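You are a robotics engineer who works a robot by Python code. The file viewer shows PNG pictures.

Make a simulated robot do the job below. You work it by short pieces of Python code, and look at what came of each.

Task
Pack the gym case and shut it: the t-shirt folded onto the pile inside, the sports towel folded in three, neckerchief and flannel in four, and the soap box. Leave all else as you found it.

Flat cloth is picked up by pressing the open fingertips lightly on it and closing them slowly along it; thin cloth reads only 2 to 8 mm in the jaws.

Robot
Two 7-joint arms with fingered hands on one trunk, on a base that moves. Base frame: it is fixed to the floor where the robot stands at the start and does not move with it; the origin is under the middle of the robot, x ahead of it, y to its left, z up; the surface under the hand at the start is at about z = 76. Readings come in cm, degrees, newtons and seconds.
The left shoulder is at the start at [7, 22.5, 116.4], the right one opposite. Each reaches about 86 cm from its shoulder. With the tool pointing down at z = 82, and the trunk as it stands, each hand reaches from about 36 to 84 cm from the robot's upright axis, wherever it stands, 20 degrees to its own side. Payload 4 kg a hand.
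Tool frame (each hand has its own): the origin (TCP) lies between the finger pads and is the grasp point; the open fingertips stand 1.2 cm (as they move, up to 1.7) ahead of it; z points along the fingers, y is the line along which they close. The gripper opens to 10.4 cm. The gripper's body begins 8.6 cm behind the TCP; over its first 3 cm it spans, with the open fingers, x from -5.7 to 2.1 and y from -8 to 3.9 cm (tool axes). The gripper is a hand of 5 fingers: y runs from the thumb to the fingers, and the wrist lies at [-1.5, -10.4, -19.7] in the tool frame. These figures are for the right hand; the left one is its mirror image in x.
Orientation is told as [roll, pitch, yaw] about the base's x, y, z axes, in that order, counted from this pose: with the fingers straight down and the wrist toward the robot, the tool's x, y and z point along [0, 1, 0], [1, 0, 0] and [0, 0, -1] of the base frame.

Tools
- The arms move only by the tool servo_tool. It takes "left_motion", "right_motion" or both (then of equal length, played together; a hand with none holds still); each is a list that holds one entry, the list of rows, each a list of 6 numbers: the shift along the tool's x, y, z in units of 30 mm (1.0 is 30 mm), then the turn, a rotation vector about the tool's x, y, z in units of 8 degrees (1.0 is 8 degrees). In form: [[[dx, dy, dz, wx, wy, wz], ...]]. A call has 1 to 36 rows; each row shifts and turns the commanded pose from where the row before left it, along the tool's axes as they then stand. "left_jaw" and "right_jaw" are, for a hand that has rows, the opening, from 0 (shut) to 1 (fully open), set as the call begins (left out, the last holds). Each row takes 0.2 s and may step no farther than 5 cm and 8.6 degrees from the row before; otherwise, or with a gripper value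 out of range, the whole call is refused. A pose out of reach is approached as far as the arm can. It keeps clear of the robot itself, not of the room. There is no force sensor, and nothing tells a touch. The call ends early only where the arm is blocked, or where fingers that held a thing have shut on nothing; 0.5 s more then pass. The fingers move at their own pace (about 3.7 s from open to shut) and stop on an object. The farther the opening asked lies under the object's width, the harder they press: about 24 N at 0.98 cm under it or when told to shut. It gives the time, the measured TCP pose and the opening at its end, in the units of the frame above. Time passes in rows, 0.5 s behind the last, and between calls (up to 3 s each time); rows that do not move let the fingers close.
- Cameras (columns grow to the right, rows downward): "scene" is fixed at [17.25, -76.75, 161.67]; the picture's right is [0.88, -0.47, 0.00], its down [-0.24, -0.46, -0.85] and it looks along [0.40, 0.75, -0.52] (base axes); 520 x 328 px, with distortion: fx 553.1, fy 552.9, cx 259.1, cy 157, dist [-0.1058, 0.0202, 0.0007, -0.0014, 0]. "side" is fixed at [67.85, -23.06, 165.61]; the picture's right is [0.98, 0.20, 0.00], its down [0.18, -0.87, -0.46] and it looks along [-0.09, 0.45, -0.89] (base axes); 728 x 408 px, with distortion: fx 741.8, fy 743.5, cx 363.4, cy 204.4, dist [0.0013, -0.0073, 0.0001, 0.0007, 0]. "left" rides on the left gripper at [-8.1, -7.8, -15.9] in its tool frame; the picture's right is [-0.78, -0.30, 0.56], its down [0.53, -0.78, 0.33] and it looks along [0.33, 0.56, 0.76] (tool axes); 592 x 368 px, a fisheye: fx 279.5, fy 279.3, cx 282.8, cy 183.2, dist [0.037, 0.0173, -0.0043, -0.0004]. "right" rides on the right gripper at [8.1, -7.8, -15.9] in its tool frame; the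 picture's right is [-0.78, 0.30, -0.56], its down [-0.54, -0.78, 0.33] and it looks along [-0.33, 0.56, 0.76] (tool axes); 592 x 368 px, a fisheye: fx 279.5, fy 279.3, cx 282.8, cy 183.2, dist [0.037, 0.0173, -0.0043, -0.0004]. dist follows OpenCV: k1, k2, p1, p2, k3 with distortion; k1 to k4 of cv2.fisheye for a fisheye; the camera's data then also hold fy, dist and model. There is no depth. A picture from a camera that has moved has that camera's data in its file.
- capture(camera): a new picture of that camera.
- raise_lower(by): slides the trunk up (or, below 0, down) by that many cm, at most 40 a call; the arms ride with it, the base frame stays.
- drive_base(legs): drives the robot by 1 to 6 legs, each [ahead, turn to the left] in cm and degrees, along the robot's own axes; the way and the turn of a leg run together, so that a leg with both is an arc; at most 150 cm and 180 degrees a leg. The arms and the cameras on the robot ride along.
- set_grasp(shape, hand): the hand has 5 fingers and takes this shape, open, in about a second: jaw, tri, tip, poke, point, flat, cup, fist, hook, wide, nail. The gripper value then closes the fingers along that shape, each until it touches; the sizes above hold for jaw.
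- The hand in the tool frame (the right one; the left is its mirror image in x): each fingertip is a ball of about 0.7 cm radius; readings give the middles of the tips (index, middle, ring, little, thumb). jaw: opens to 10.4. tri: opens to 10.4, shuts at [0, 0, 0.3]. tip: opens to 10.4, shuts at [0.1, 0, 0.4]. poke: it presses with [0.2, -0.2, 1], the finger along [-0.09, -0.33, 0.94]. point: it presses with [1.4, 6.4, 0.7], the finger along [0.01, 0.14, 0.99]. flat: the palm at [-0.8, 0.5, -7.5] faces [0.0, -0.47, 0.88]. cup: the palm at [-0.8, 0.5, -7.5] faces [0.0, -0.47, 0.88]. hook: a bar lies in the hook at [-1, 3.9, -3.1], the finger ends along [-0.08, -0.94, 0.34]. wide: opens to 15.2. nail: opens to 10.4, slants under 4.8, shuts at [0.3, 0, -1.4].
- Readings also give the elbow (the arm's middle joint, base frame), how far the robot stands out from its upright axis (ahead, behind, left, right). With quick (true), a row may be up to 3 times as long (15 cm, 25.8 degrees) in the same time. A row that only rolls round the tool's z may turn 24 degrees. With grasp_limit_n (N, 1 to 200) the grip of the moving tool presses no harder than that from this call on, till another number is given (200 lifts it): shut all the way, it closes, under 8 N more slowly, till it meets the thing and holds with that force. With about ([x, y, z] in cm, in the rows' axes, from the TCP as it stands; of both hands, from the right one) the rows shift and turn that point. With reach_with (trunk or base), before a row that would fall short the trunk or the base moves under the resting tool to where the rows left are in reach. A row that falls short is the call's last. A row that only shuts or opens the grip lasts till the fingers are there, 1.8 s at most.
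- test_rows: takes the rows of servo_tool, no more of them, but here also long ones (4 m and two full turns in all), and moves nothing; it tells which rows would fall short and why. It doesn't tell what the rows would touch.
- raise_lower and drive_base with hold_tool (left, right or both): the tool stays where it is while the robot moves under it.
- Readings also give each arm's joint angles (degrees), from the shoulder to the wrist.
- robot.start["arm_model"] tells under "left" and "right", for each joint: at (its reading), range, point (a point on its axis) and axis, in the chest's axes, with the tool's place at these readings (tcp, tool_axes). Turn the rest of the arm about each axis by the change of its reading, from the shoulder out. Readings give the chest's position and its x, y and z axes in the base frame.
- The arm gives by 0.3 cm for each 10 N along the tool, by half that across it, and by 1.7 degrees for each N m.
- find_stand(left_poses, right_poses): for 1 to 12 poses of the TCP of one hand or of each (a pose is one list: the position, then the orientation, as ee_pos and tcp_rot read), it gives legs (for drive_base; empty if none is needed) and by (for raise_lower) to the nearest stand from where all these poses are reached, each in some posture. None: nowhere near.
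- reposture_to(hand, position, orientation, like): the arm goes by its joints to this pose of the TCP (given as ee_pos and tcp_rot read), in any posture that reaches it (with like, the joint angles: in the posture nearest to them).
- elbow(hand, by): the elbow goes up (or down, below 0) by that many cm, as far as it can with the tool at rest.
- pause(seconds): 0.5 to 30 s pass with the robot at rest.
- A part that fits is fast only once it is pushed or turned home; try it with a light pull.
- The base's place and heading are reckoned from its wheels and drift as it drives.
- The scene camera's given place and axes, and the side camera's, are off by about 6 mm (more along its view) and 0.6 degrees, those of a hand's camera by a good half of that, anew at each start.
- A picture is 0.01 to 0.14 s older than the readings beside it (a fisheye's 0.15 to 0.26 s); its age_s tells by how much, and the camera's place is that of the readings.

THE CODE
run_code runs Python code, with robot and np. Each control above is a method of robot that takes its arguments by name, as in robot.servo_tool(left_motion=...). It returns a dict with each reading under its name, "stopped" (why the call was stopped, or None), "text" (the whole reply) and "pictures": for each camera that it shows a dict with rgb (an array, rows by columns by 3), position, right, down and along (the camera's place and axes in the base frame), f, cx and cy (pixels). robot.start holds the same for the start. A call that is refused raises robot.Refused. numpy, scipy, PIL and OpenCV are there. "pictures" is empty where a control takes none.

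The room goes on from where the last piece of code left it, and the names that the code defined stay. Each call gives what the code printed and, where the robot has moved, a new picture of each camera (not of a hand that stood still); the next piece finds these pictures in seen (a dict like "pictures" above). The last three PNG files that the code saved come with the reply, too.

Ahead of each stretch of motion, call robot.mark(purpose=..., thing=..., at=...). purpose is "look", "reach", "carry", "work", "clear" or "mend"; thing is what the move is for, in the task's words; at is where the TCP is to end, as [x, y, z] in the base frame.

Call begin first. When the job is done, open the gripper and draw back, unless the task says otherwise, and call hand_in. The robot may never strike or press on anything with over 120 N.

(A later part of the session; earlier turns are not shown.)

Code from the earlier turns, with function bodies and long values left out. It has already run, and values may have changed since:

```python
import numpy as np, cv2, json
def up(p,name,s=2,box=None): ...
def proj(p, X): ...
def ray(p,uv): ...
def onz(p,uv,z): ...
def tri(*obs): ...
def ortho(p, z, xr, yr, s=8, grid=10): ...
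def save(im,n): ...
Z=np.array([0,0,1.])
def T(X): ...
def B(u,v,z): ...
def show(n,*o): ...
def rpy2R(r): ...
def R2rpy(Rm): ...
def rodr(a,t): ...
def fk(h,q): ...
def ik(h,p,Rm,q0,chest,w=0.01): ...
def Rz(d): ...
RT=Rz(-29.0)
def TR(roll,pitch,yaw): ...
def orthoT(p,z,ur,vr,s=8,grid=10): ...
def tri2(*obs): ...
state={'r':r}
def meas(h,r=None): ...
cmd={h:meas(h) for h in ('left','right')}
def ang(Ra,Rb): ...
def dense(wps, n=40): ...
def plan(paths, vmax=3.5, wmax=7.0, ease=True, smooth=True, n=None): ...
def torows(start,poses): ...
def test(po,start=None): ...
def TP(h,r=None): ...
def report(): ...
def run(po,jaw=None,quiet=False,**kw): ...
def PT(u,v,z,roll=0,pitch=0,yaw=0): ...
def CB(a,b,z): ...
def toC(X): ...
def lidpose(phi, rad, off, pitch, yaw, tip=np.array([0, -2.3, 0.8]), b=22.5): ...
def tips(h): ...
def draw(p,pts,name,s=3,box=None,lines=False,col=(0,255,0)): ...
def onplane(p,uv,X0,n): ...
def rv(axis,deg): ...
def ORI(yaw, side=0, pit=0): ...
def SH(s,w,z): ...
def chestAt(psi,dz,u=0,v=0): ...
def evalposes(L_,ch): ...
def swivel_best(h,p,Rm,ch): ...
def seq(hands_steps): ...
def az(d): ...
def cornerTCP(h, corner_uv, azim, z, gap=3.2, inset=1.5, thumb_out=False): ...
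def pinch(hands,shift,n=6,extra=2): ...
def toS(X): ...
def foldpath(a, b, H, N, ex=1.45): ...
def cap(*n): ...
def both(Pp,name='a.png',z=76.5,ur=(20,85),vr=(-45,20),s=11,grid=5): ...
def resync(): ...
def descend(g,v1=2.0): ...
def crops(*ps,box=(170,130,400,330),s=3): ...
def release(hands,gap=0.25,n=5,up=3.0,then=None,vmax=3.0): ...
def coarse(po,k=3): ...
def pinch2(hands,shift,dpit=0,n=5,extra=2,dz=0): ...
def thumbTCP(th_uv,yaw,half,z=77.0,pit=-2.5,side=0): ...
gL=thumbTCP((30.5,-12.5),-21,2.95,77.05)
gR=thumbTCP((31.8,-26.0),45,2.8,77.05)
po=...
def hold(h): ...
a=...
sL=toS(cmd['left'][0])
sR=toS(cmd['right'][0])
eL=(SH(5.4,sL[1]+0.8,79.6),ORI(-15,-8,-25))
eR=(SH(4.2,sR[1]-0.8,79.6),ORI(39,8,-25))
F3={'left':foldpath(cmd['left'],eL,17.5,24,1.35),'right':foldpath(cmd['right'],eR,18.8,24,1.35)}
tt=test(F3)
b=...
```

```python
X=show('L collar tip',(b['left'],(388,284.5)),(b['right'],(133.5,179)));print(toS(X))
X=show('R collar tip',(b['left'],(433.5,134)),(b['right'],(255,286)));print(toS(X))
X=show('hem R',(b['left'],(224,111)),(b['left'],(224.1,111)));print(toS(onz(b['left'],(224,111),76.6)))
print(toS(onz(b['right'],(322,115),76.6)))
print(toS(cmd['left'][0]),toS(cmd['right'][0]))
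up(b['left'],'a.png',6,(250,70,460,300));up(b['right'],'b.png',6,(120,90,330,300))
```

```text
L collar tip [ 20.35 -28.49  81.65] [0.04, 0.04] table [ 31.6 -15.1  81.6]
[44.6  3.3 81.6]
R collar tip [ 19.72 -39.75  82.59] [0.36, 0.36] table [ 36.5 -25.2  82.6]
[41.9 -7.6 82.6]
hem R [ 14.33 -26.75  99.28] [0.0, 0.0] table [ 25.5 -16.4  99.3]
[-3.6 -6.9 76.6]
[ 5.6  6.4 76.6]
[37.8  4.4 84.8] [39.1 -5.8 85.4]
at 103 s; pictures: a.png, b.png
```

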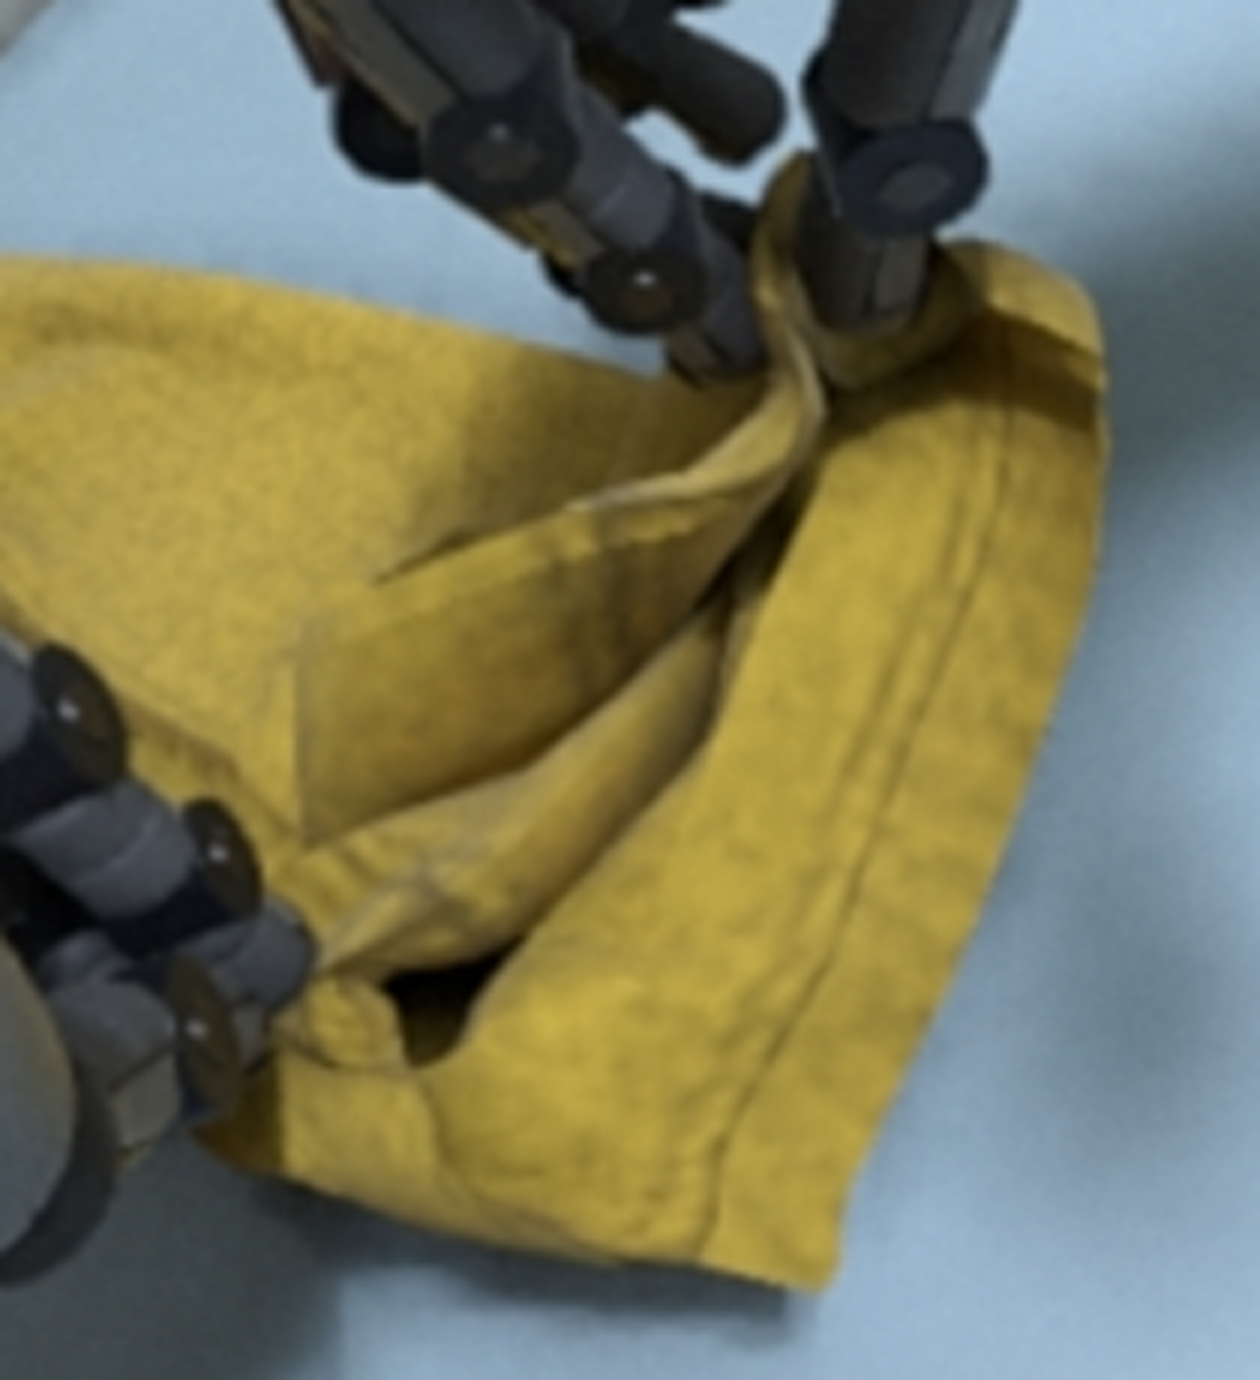

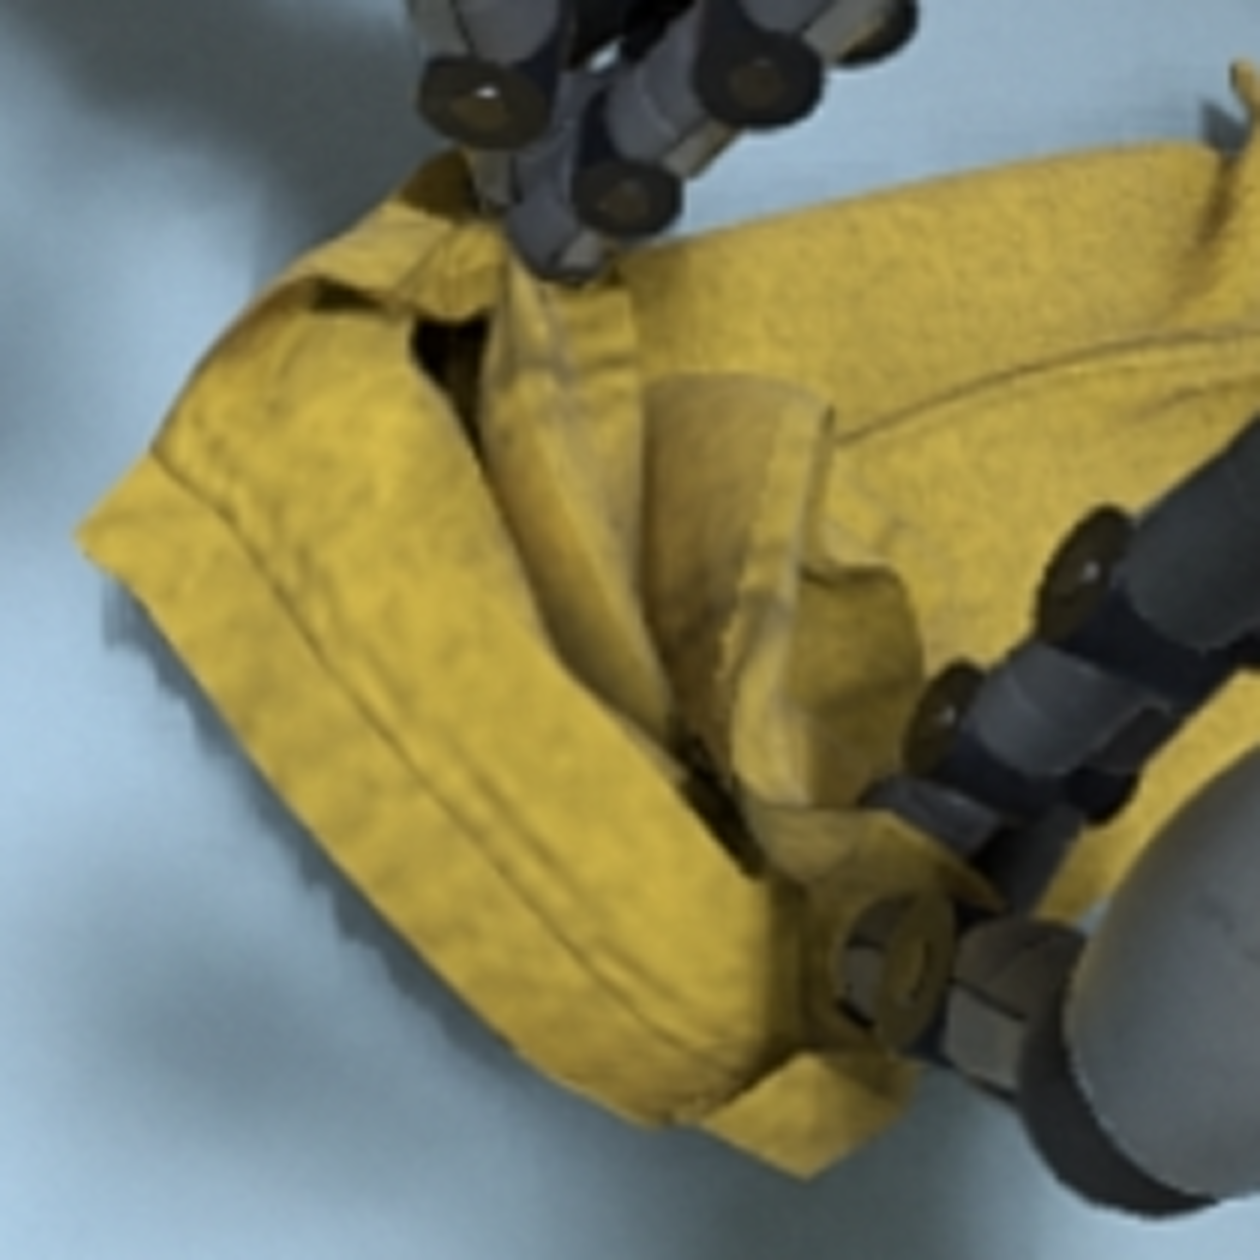

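```python
r=run({h:F3[h][6:] for h in F3});print(hold('left'),hold('right'))
b=cap('left','right');up(b['left'],'b.png',2.5);up(b['right'],'c.png',2.5);both(b,z=77.5,ur=(40,85),vr=(-30,10),s=17)
```

```text
left [69.7 -5.2 79.6] [ -8.7 -24.8 -11.6] gap 0.0 err [-0.    0.11 -0.05] 0.3 q [63.6, 22.6, -91.7, 76.0, 1.3, -42.8, 94.2] elbow [ 39.   28.5 102.4]
right [ 73.2 -16.3  79.6] [  9.1 -24.5  35.1] gap 0.0 err [-0.02  0.08  0.05] 0.4 q [59.6, 13.1, -58.4, 33.0, 114.4, -36.1, -63.1] elbow [ 31.7 -32.8 100.8]
t 107.3 stopped None chest [0.02, -0.02, 116.34]
[1.01, 1.17] [1.59, 1.67]
at 107 s; pictures: scene, right, left, side, b.png, c.png, a.png
```

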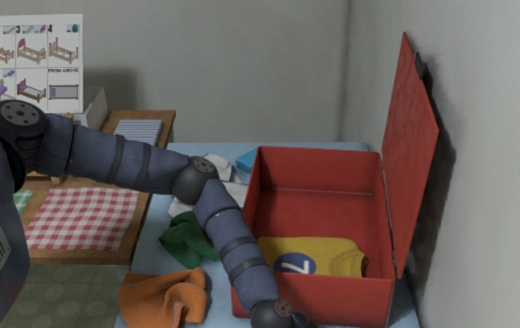

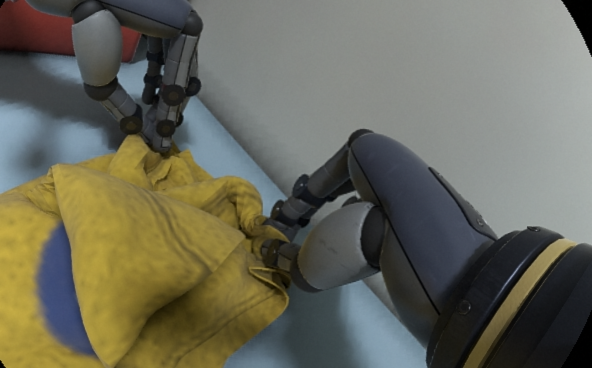

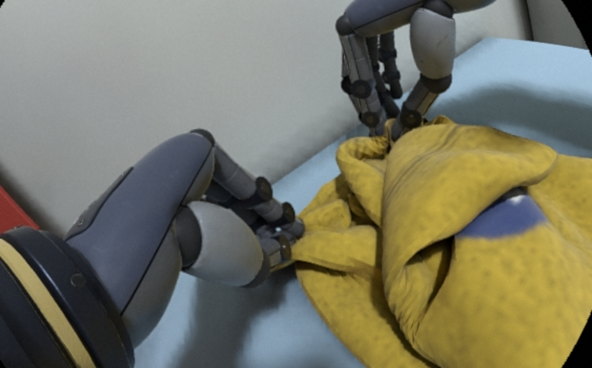

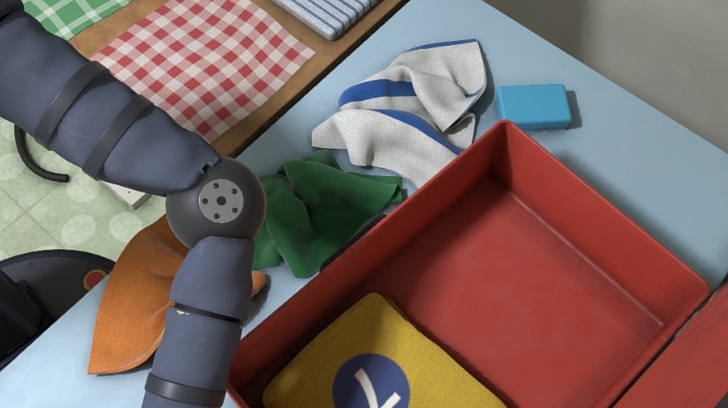

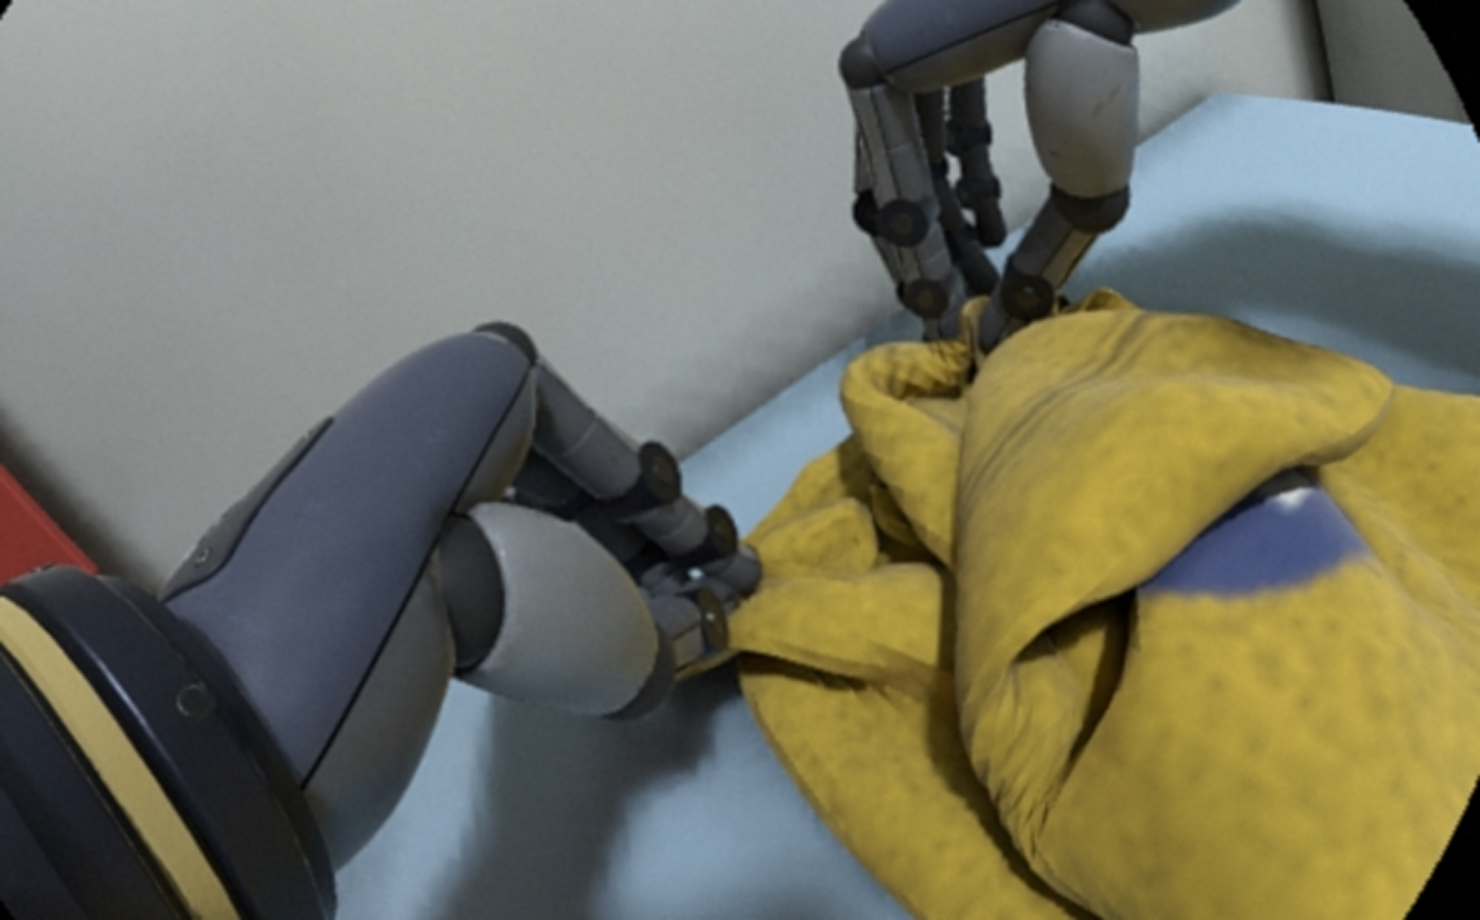

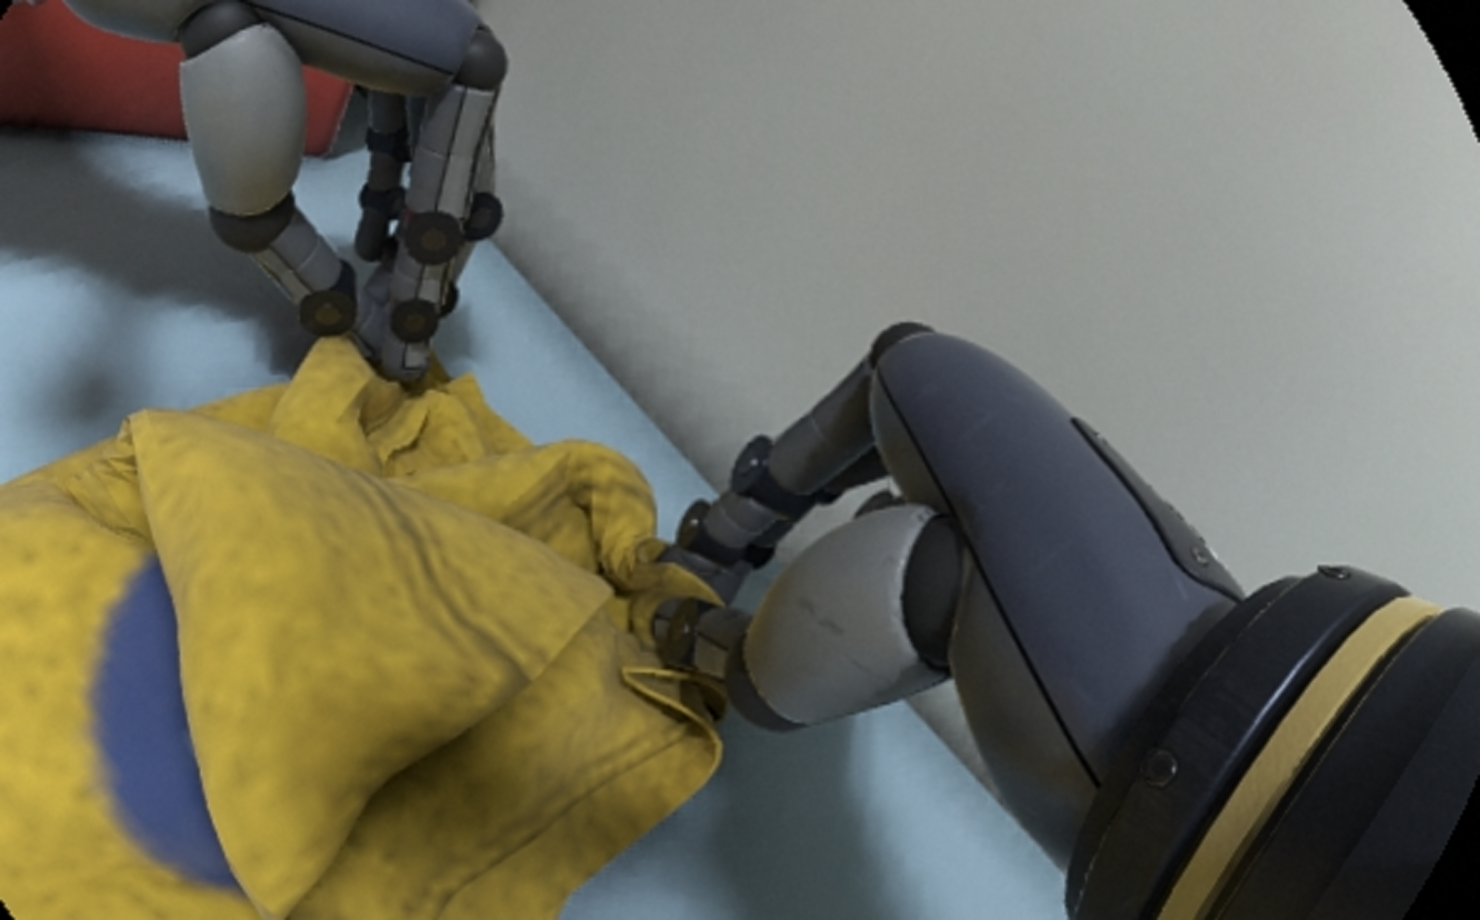

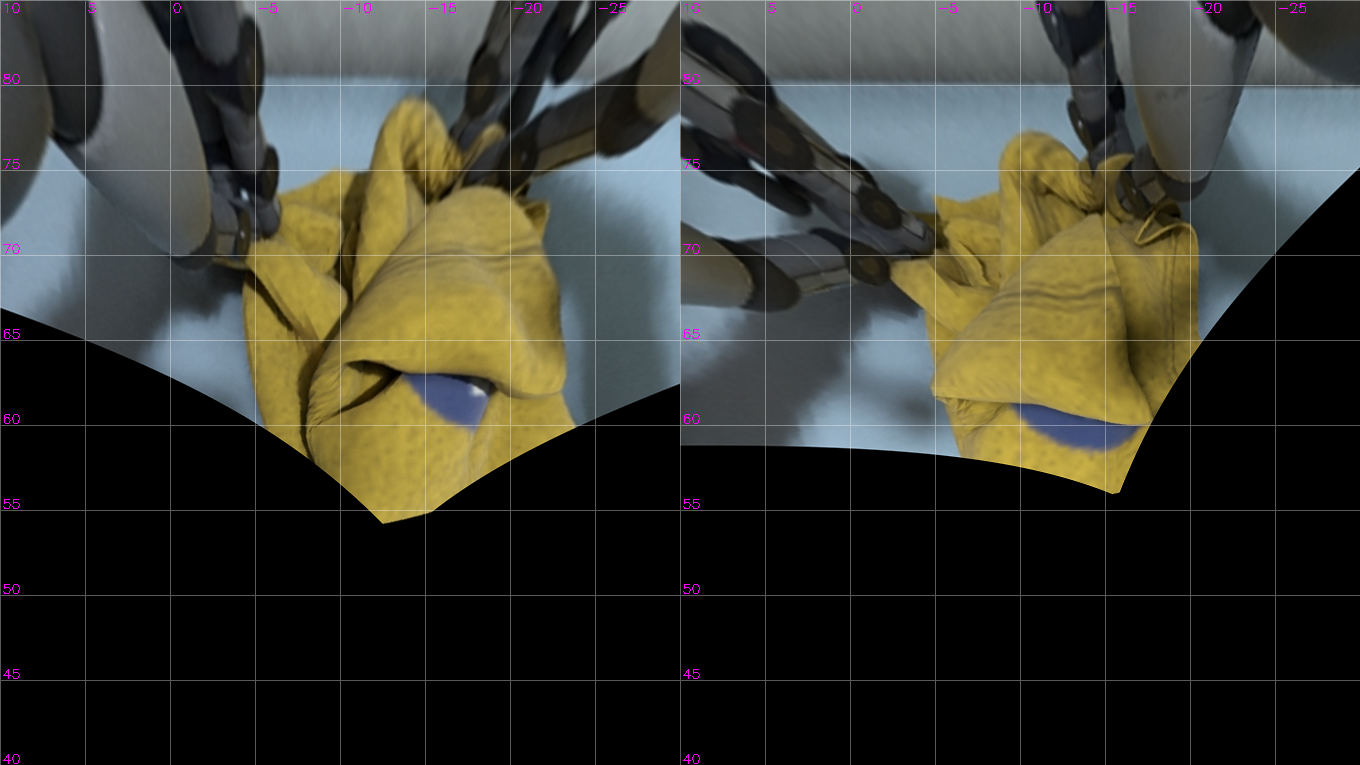

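```python
robot.mark(purpose="mend",thing="t-shirt, left shoulder",at=B(60,-8,93).round(1).tolist())
po,j=release(['left','right'],0.36,n=5,up=4,then={'left':[(B(59,-6,94),ORI(-30,0,0))],'right':[(B(60,-28,94),ORI(45,0,0))]})
tt=test(po);print(tt)
if 'fall short' not in tt:
    r=run(po,j)
    P14=b=cap('left','right');up(b['left'],'b.png',2.5);up(b['right'],'c.png',2.5);both(b,z=78,ur=(40,85),vr=(-30,10),s=17)
```

```text
every row is in reach
left fingertips at the last pose, as now bent (base frame): [[48.2, -34.0, 93.7], [49.9, -33.3, 93.6], [51.2, -32.3, 94.0], [52.5, -31.7, 95.2], [49.0, -33.5, 94.1]]
right fingertips at the last pose, as now bent (base frame): [[39.0, -52.9, 93.6], [39.3, -54.1, 93.5], [39.7, -56.1, 94.0], [40.3, -57.6, 95.2], [37.7, -53.8, 93.7]]
left [58.9 -5.9 94. ] [  0.1   0.1 -30.2] gap 3.66 err [-0.06  0.14  0.04] 0.2 q [90.0, 26.6, -94.5, 95.9, 59.8, -61.8, 55.4] elbow [ 41.7  30.3 116.2]
right [ 60.  -27.9  94.1] [ 0.   0.1 44.9] gap 3.62 err [-0.04  0.1   0.07] 0.1 q [81.6, 45.9, -81.3, 80.7, 96.6, -56.8, -21.8] elbow [ 25.1 -48.5 113.1]
t 111.9 stopped None chest [-0.0, -0.02, 116.38]
at 112 s; pictures: scene, right, left, side, b.png, c.png, a.png
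```

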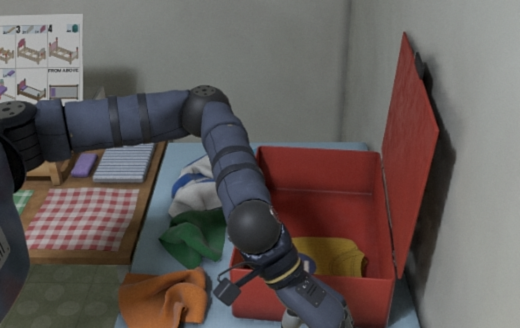

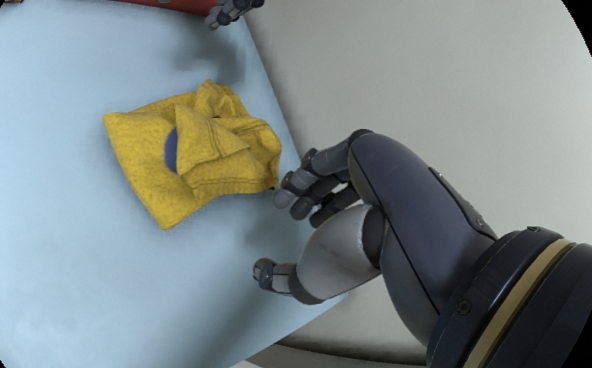

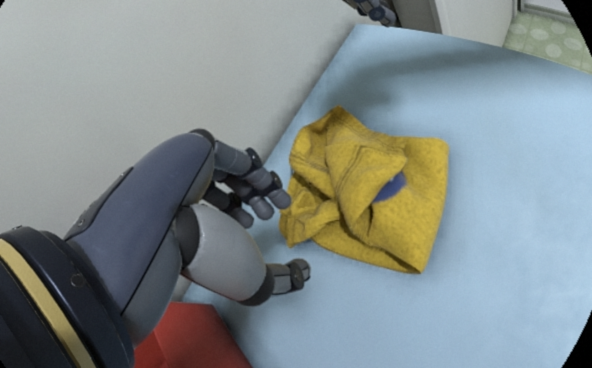

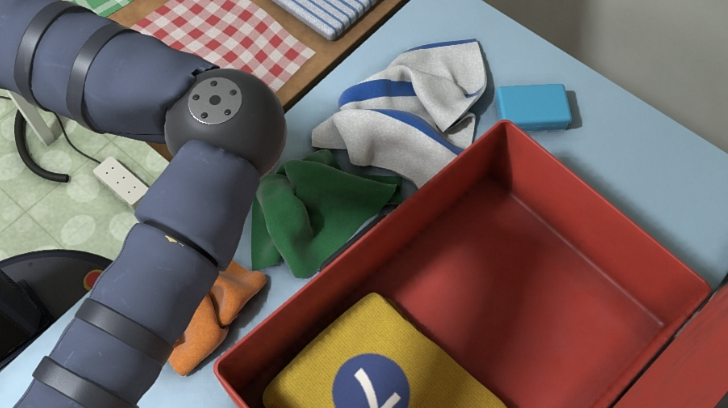

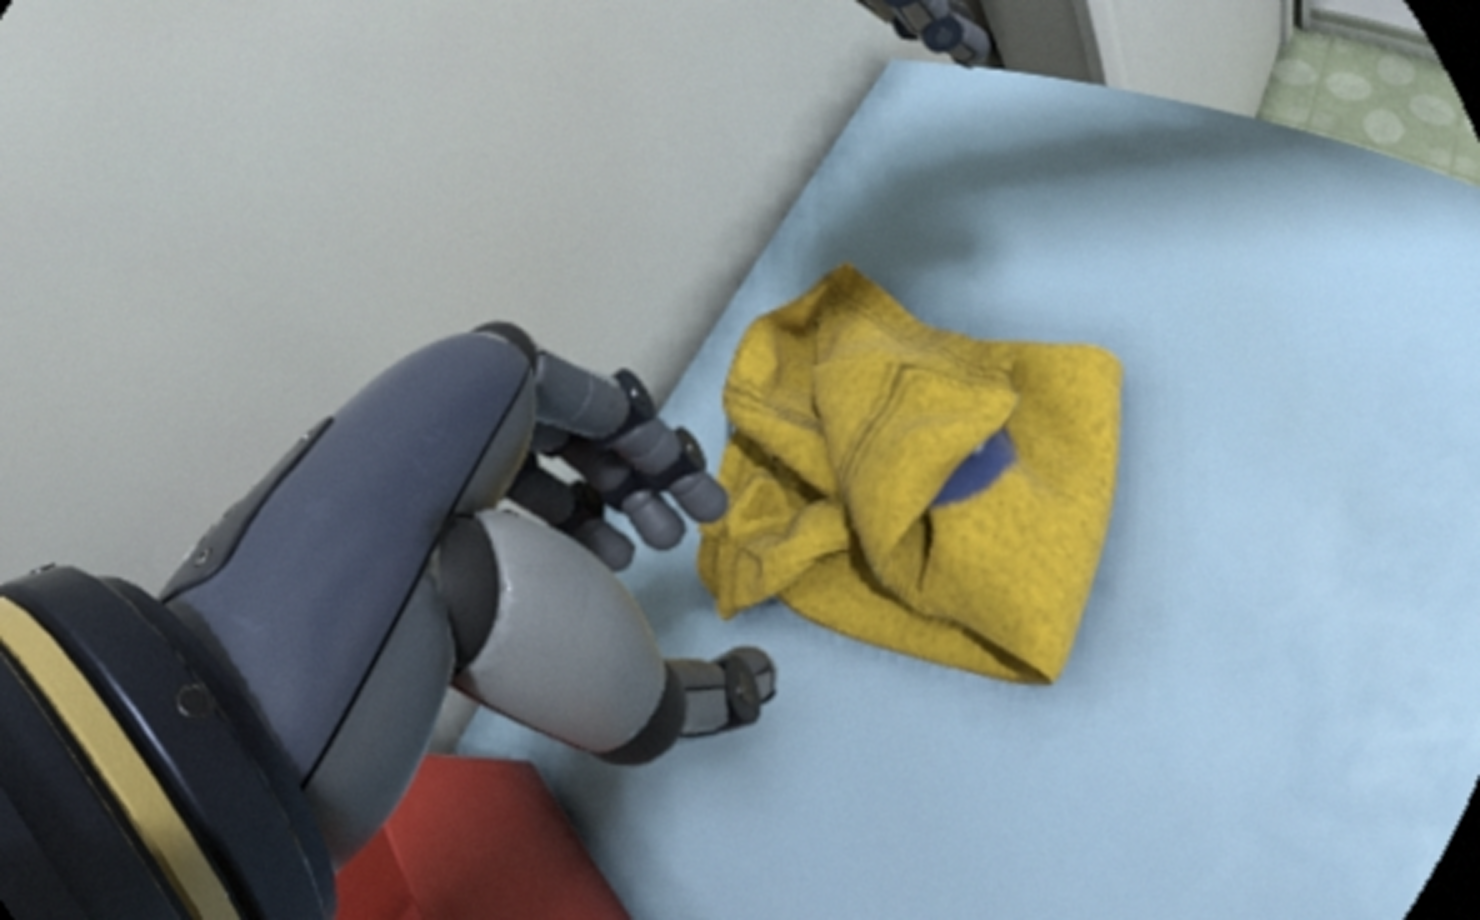

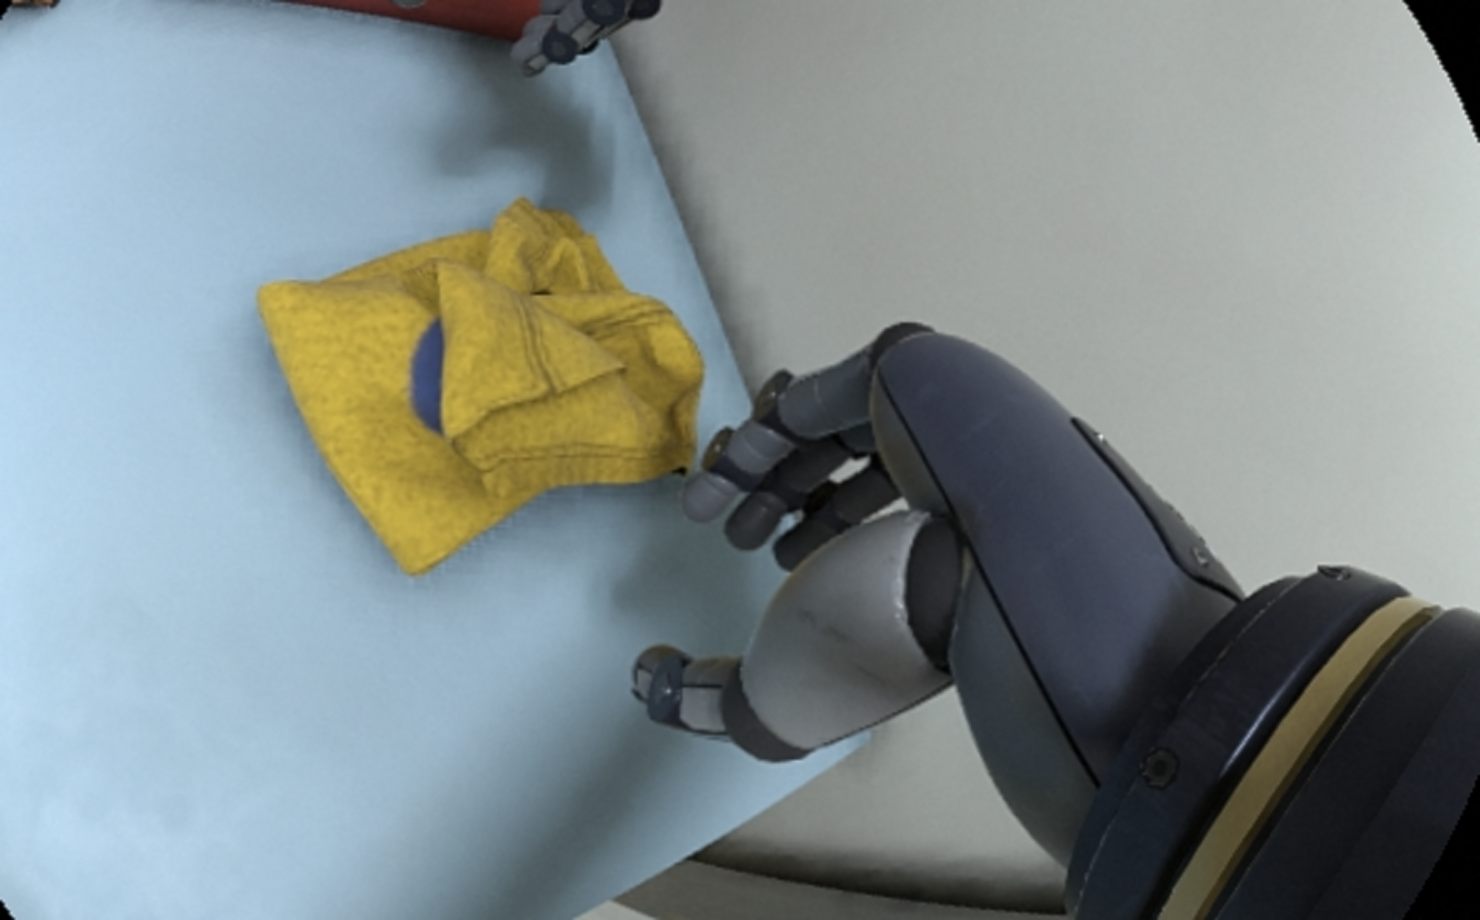

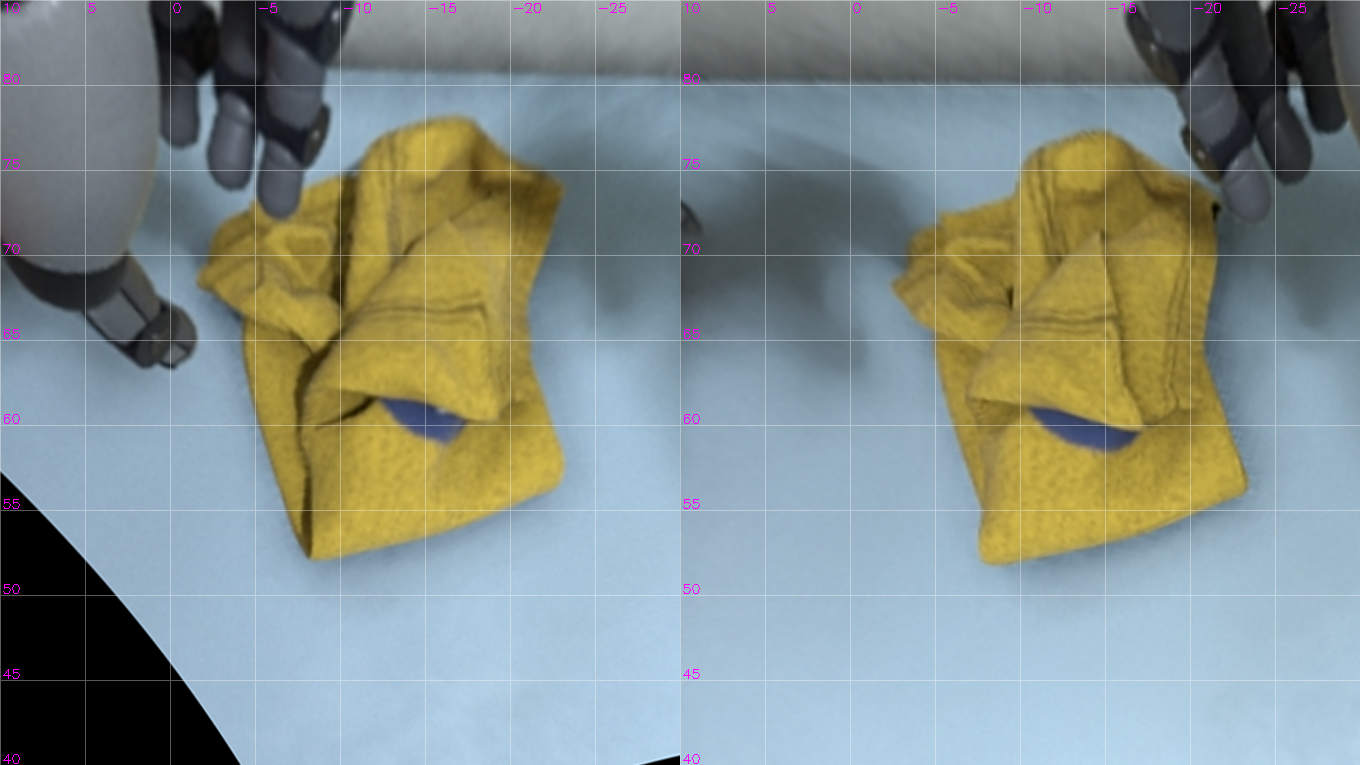

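```python
Lb,Rb=b['left'],b['right']
show('corner',(Lb,(406.5,160)),(Rb,(178.5,175)))
show('seam end',(Lb,(361,146.5)),(Rb,(219.5,157)))
show('seam start',(Lb,(336,191)),(Rb,(208,120)))
show('bend',(Lb,(355,222)),(Rb,(175,104.5)))
show('fold L',(Lb,(421,273)),(Rb,(104,117)))
show('fold R',(Lb,(447,142)),(Rb,(166,229)))
show('blue tip',(Lb,(405,186)),(Rb,(165,160)))
show('horn',(Lb,(290,246)),(Rb,(209,80)))
show('R shoulder',(Lb,(339,106)),(Rb,(277,188)))
def sweep(ps,ur,vr,zs,s=10,win=13,off=None):
    best=None
    for z in zs:
        ims=[cv2.cvtColor(orthoT(p,z,ur,vr,s,0),cv2.COLOR_RGB2GRAY).astype(np.float32) for p in ps]
        ims=[i-cv2.GaussianBlur(i,(0,0),6) for i in ims]
        a_,b_=ims[:2];f=lambda x:cv2.GaussianBlur(x,(0,0),win/2)
        n=f(a_*b_)/np.sqrt(f(a_*a_)*f(b_*b_)+1e-2)
        if best is None: best=n;Zm=np.full_like(n,z)
        m=n>best;best[m]=n[m];Zm[m]=z
    return Zm,best
up(Lb,'a.png',7,(270,95,460,285));up(Rb,'b.png',7,(95,65,295,240))
```

```text
corner [ 42.88 -44.44  80.72] [0.2, 0.2] table [ 59.  -18.1  80.7]
seam end [ 47.91 -46.1   81.96] [0.29, 0.29] table [ 64.3 -17.1  82. ]
seam start [ 51.43 -41.31  80.5 ] [0.26, 0.26] table [ 65.  -11.2  80.5]
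bend [ 48.51 -37.37  81.32] [0.12, 0.12] table [60.5 -9.2 81.3]
fold L [ 41.56 -32.4   78.07] [0.03, 0.03] table [52.1 -8.2 78.1]
fold R [ 38.31 -47.79  77.62] [0.12, 0.12] table [ 56.7 -23.2  77.6]
blue tip [ 43.39 -41.87  79.49] [0.11, 0.11] table [ 58.2 -15.6  79.5]
horn [ 59.95 -34.86  76.33] [0.07, 0.07] table [69.3 -1.4 76.3]
R shoulder [ 52.31 -54.19  80.06] [0.06, 0.06] table [ 72.  -22.   80.1]
at 112 s; pictures: a.png, b.png
```

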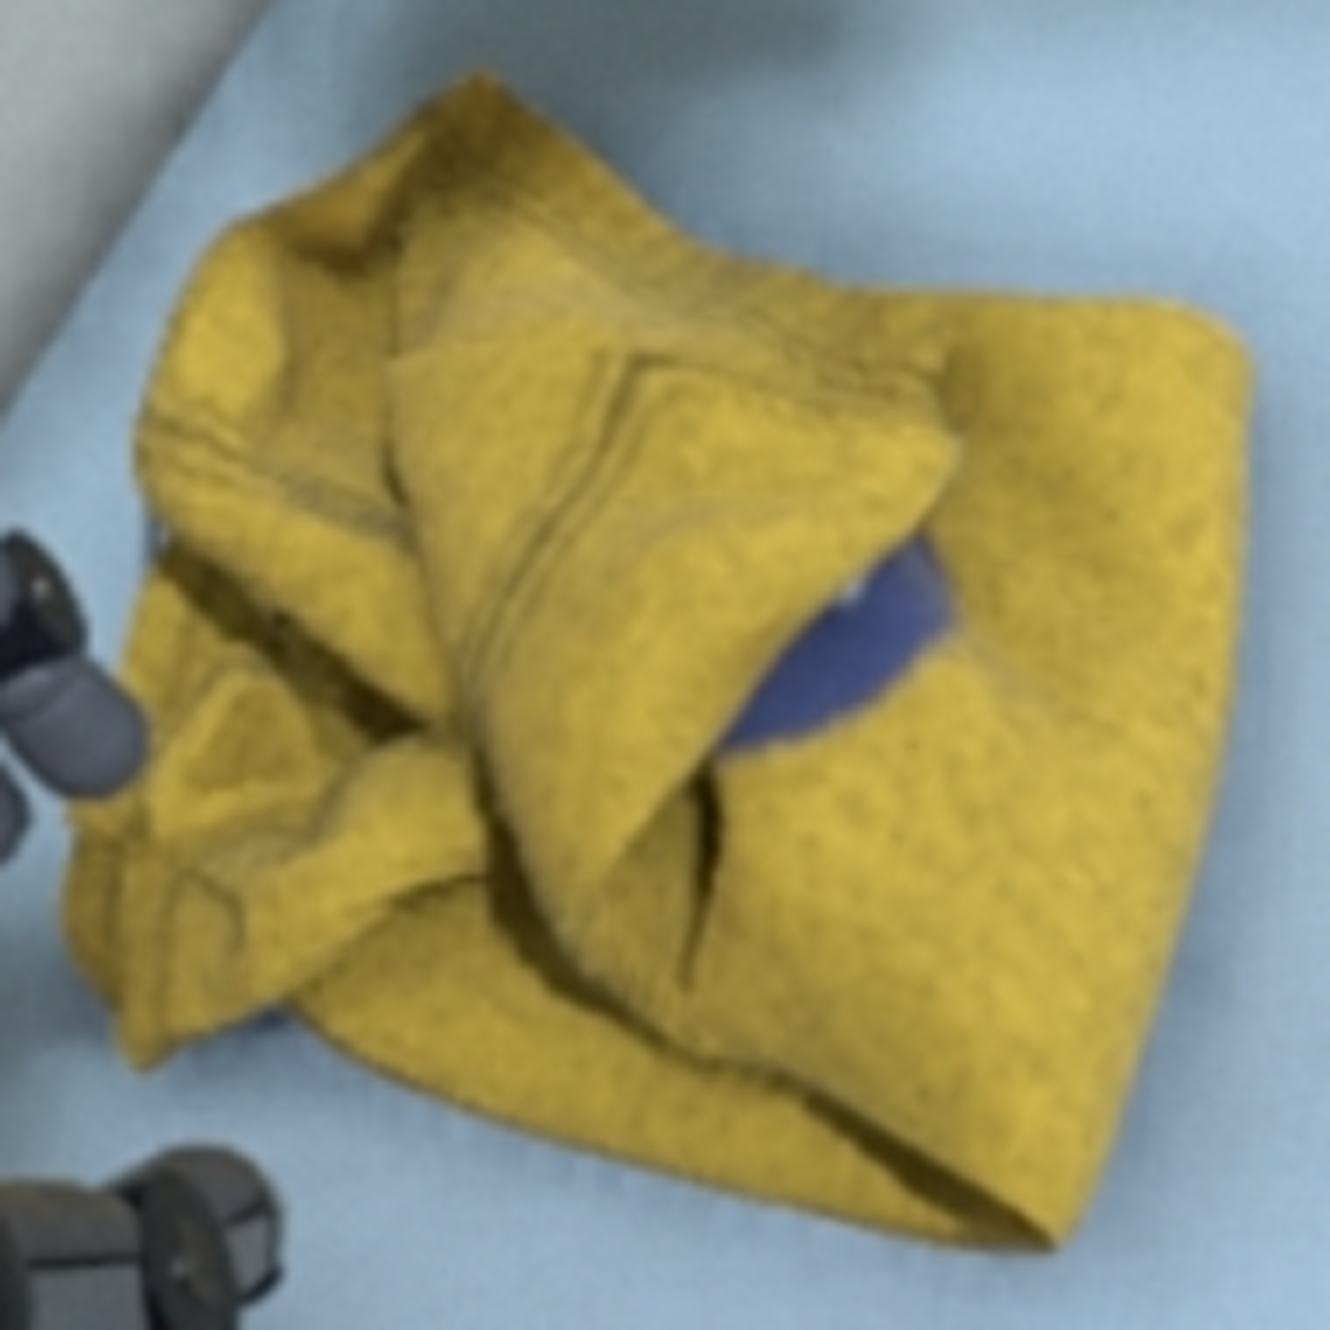

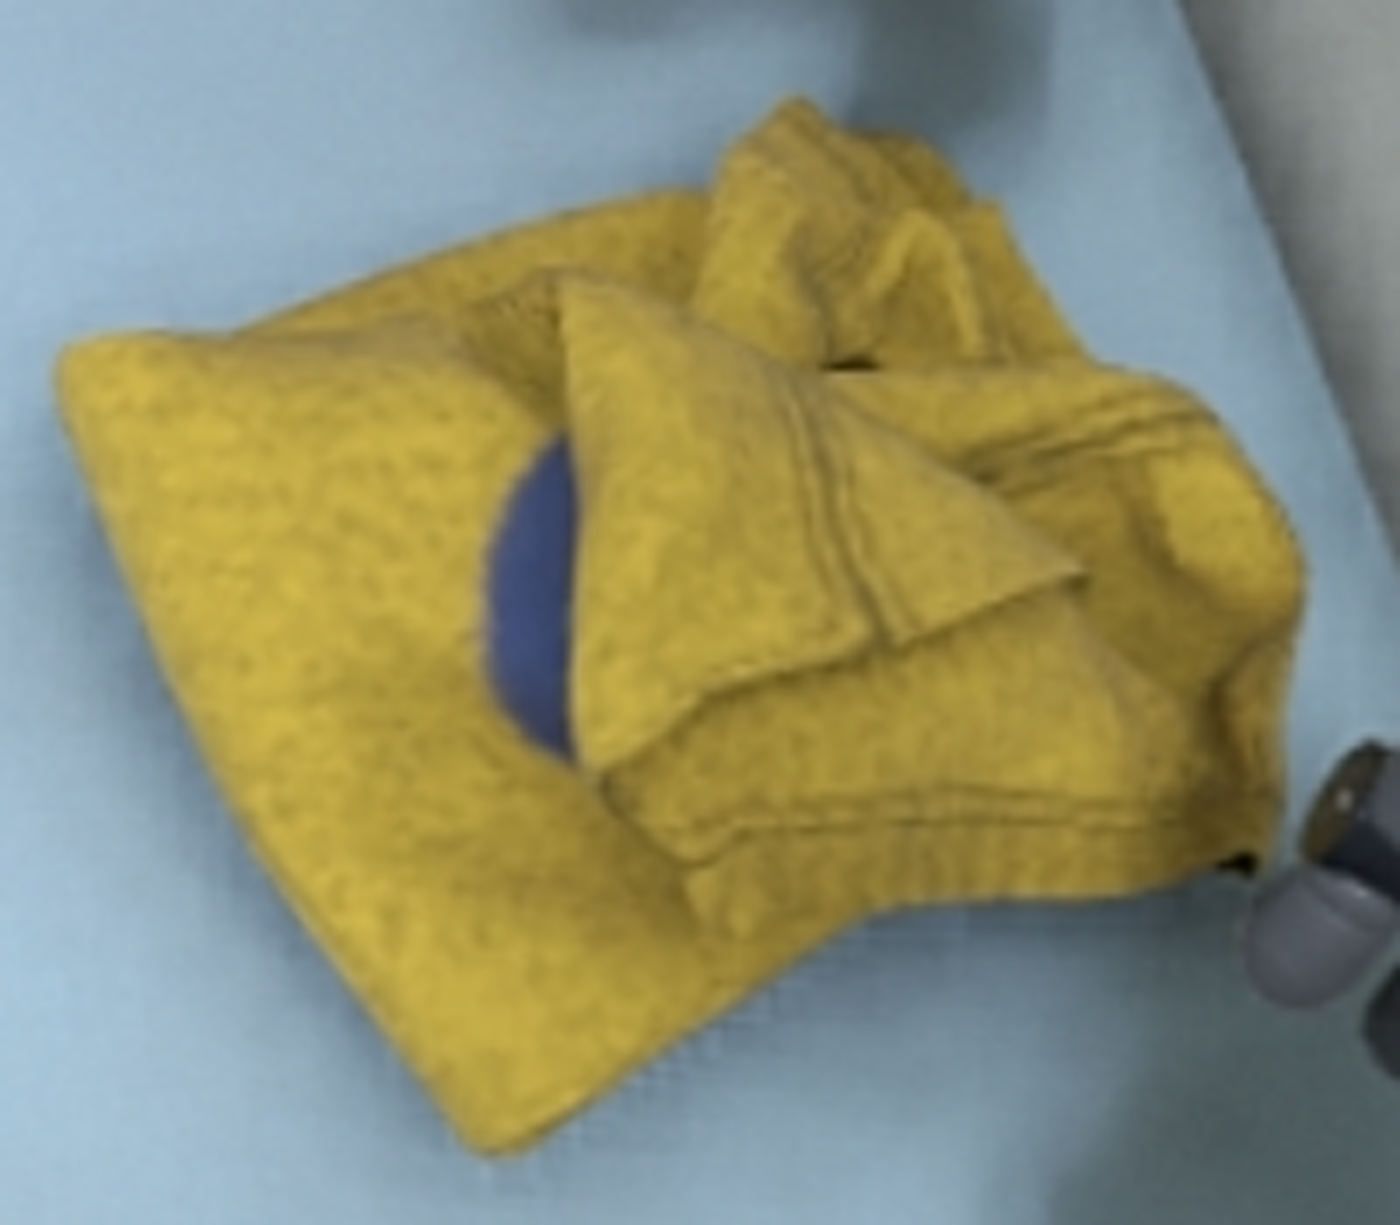

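```python
Rm=ORI(14,0,-52);tpv=np.array([0,-2.55,0.3])
def byThumb(u,v,z,Rm,tpv=tpv): return (B(u,v,z)-Rm@tpv,Rm)
pre=byThumb(56.3,-16.4,81.2,Rm)
ins=[byThumb(58.3,-15.9,79.5,Rm),byThumb(61.4,-15.1,79.3,Rm)]
e=(B(72,-5.6,80.8),ORI(20,0,-15))
po=plan({'left':[(B(57,-11,90),ORI(-8,0,-28)),pre],'right':[(B(57,-34,95),ORI(40,0,0)),(B(54,-39,95),ORI(35,0,0))]})
tt=test({'left':po['left']+ins+foldpath(ins[-1],e,8,6),'right':po['right']+[po['right'][-1]]*8});print(len(po['left']),tt)
if 'fall short' not in tt:
    r=run(po)
    b=cap('left','right');up(b['left'],'a.png',2.5);up(b['right'],'b.png',2.5)
```

```text
12 every row is in reach
left fingertips at the last pose, as now bent (base frame): [[62.8, -40.7, 81.1], [63.1, -39.0, 81.1], [63.2, -37.4, 81.5], [63.3, -35.9, 82.7], [57.8, -39.3, 79.8]]
right fingertips at the last pose, as now bent (base frame): [[30.9, -59.3, 94.6], [31.1, -61.0, 94.6], [31.2, -62.6, 95.0], [31.6, -64.1, 96.2], [25.7, -60.5, 94.7]]
left [ 57.6 -16.   83.4] [ -0.3 -51.9  14.2] gap 3.66 err [ 0.01  0.04 -0.03] 0.2 q [58.3, -12.6, -106.8, 62.9, -18.0, -104.7, 112.0] elbow [35.2  8.9 99.1]
right [ 54. -39.  95.] [ 0.2  0.1 35.2] gap 3.62 err [-0.02  0.05 -0.01] 0.3 q [81.5, 63.9, -81.1, 89.8, 98.6, -56.3, -20.7] elbow [ 16.3 -53.9 114.2]
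t 114.7 stopped None chest [-0.0, -0.06, 116.31]
at 115 s; pictures: scene, right, left, side, a.png, b.png
```

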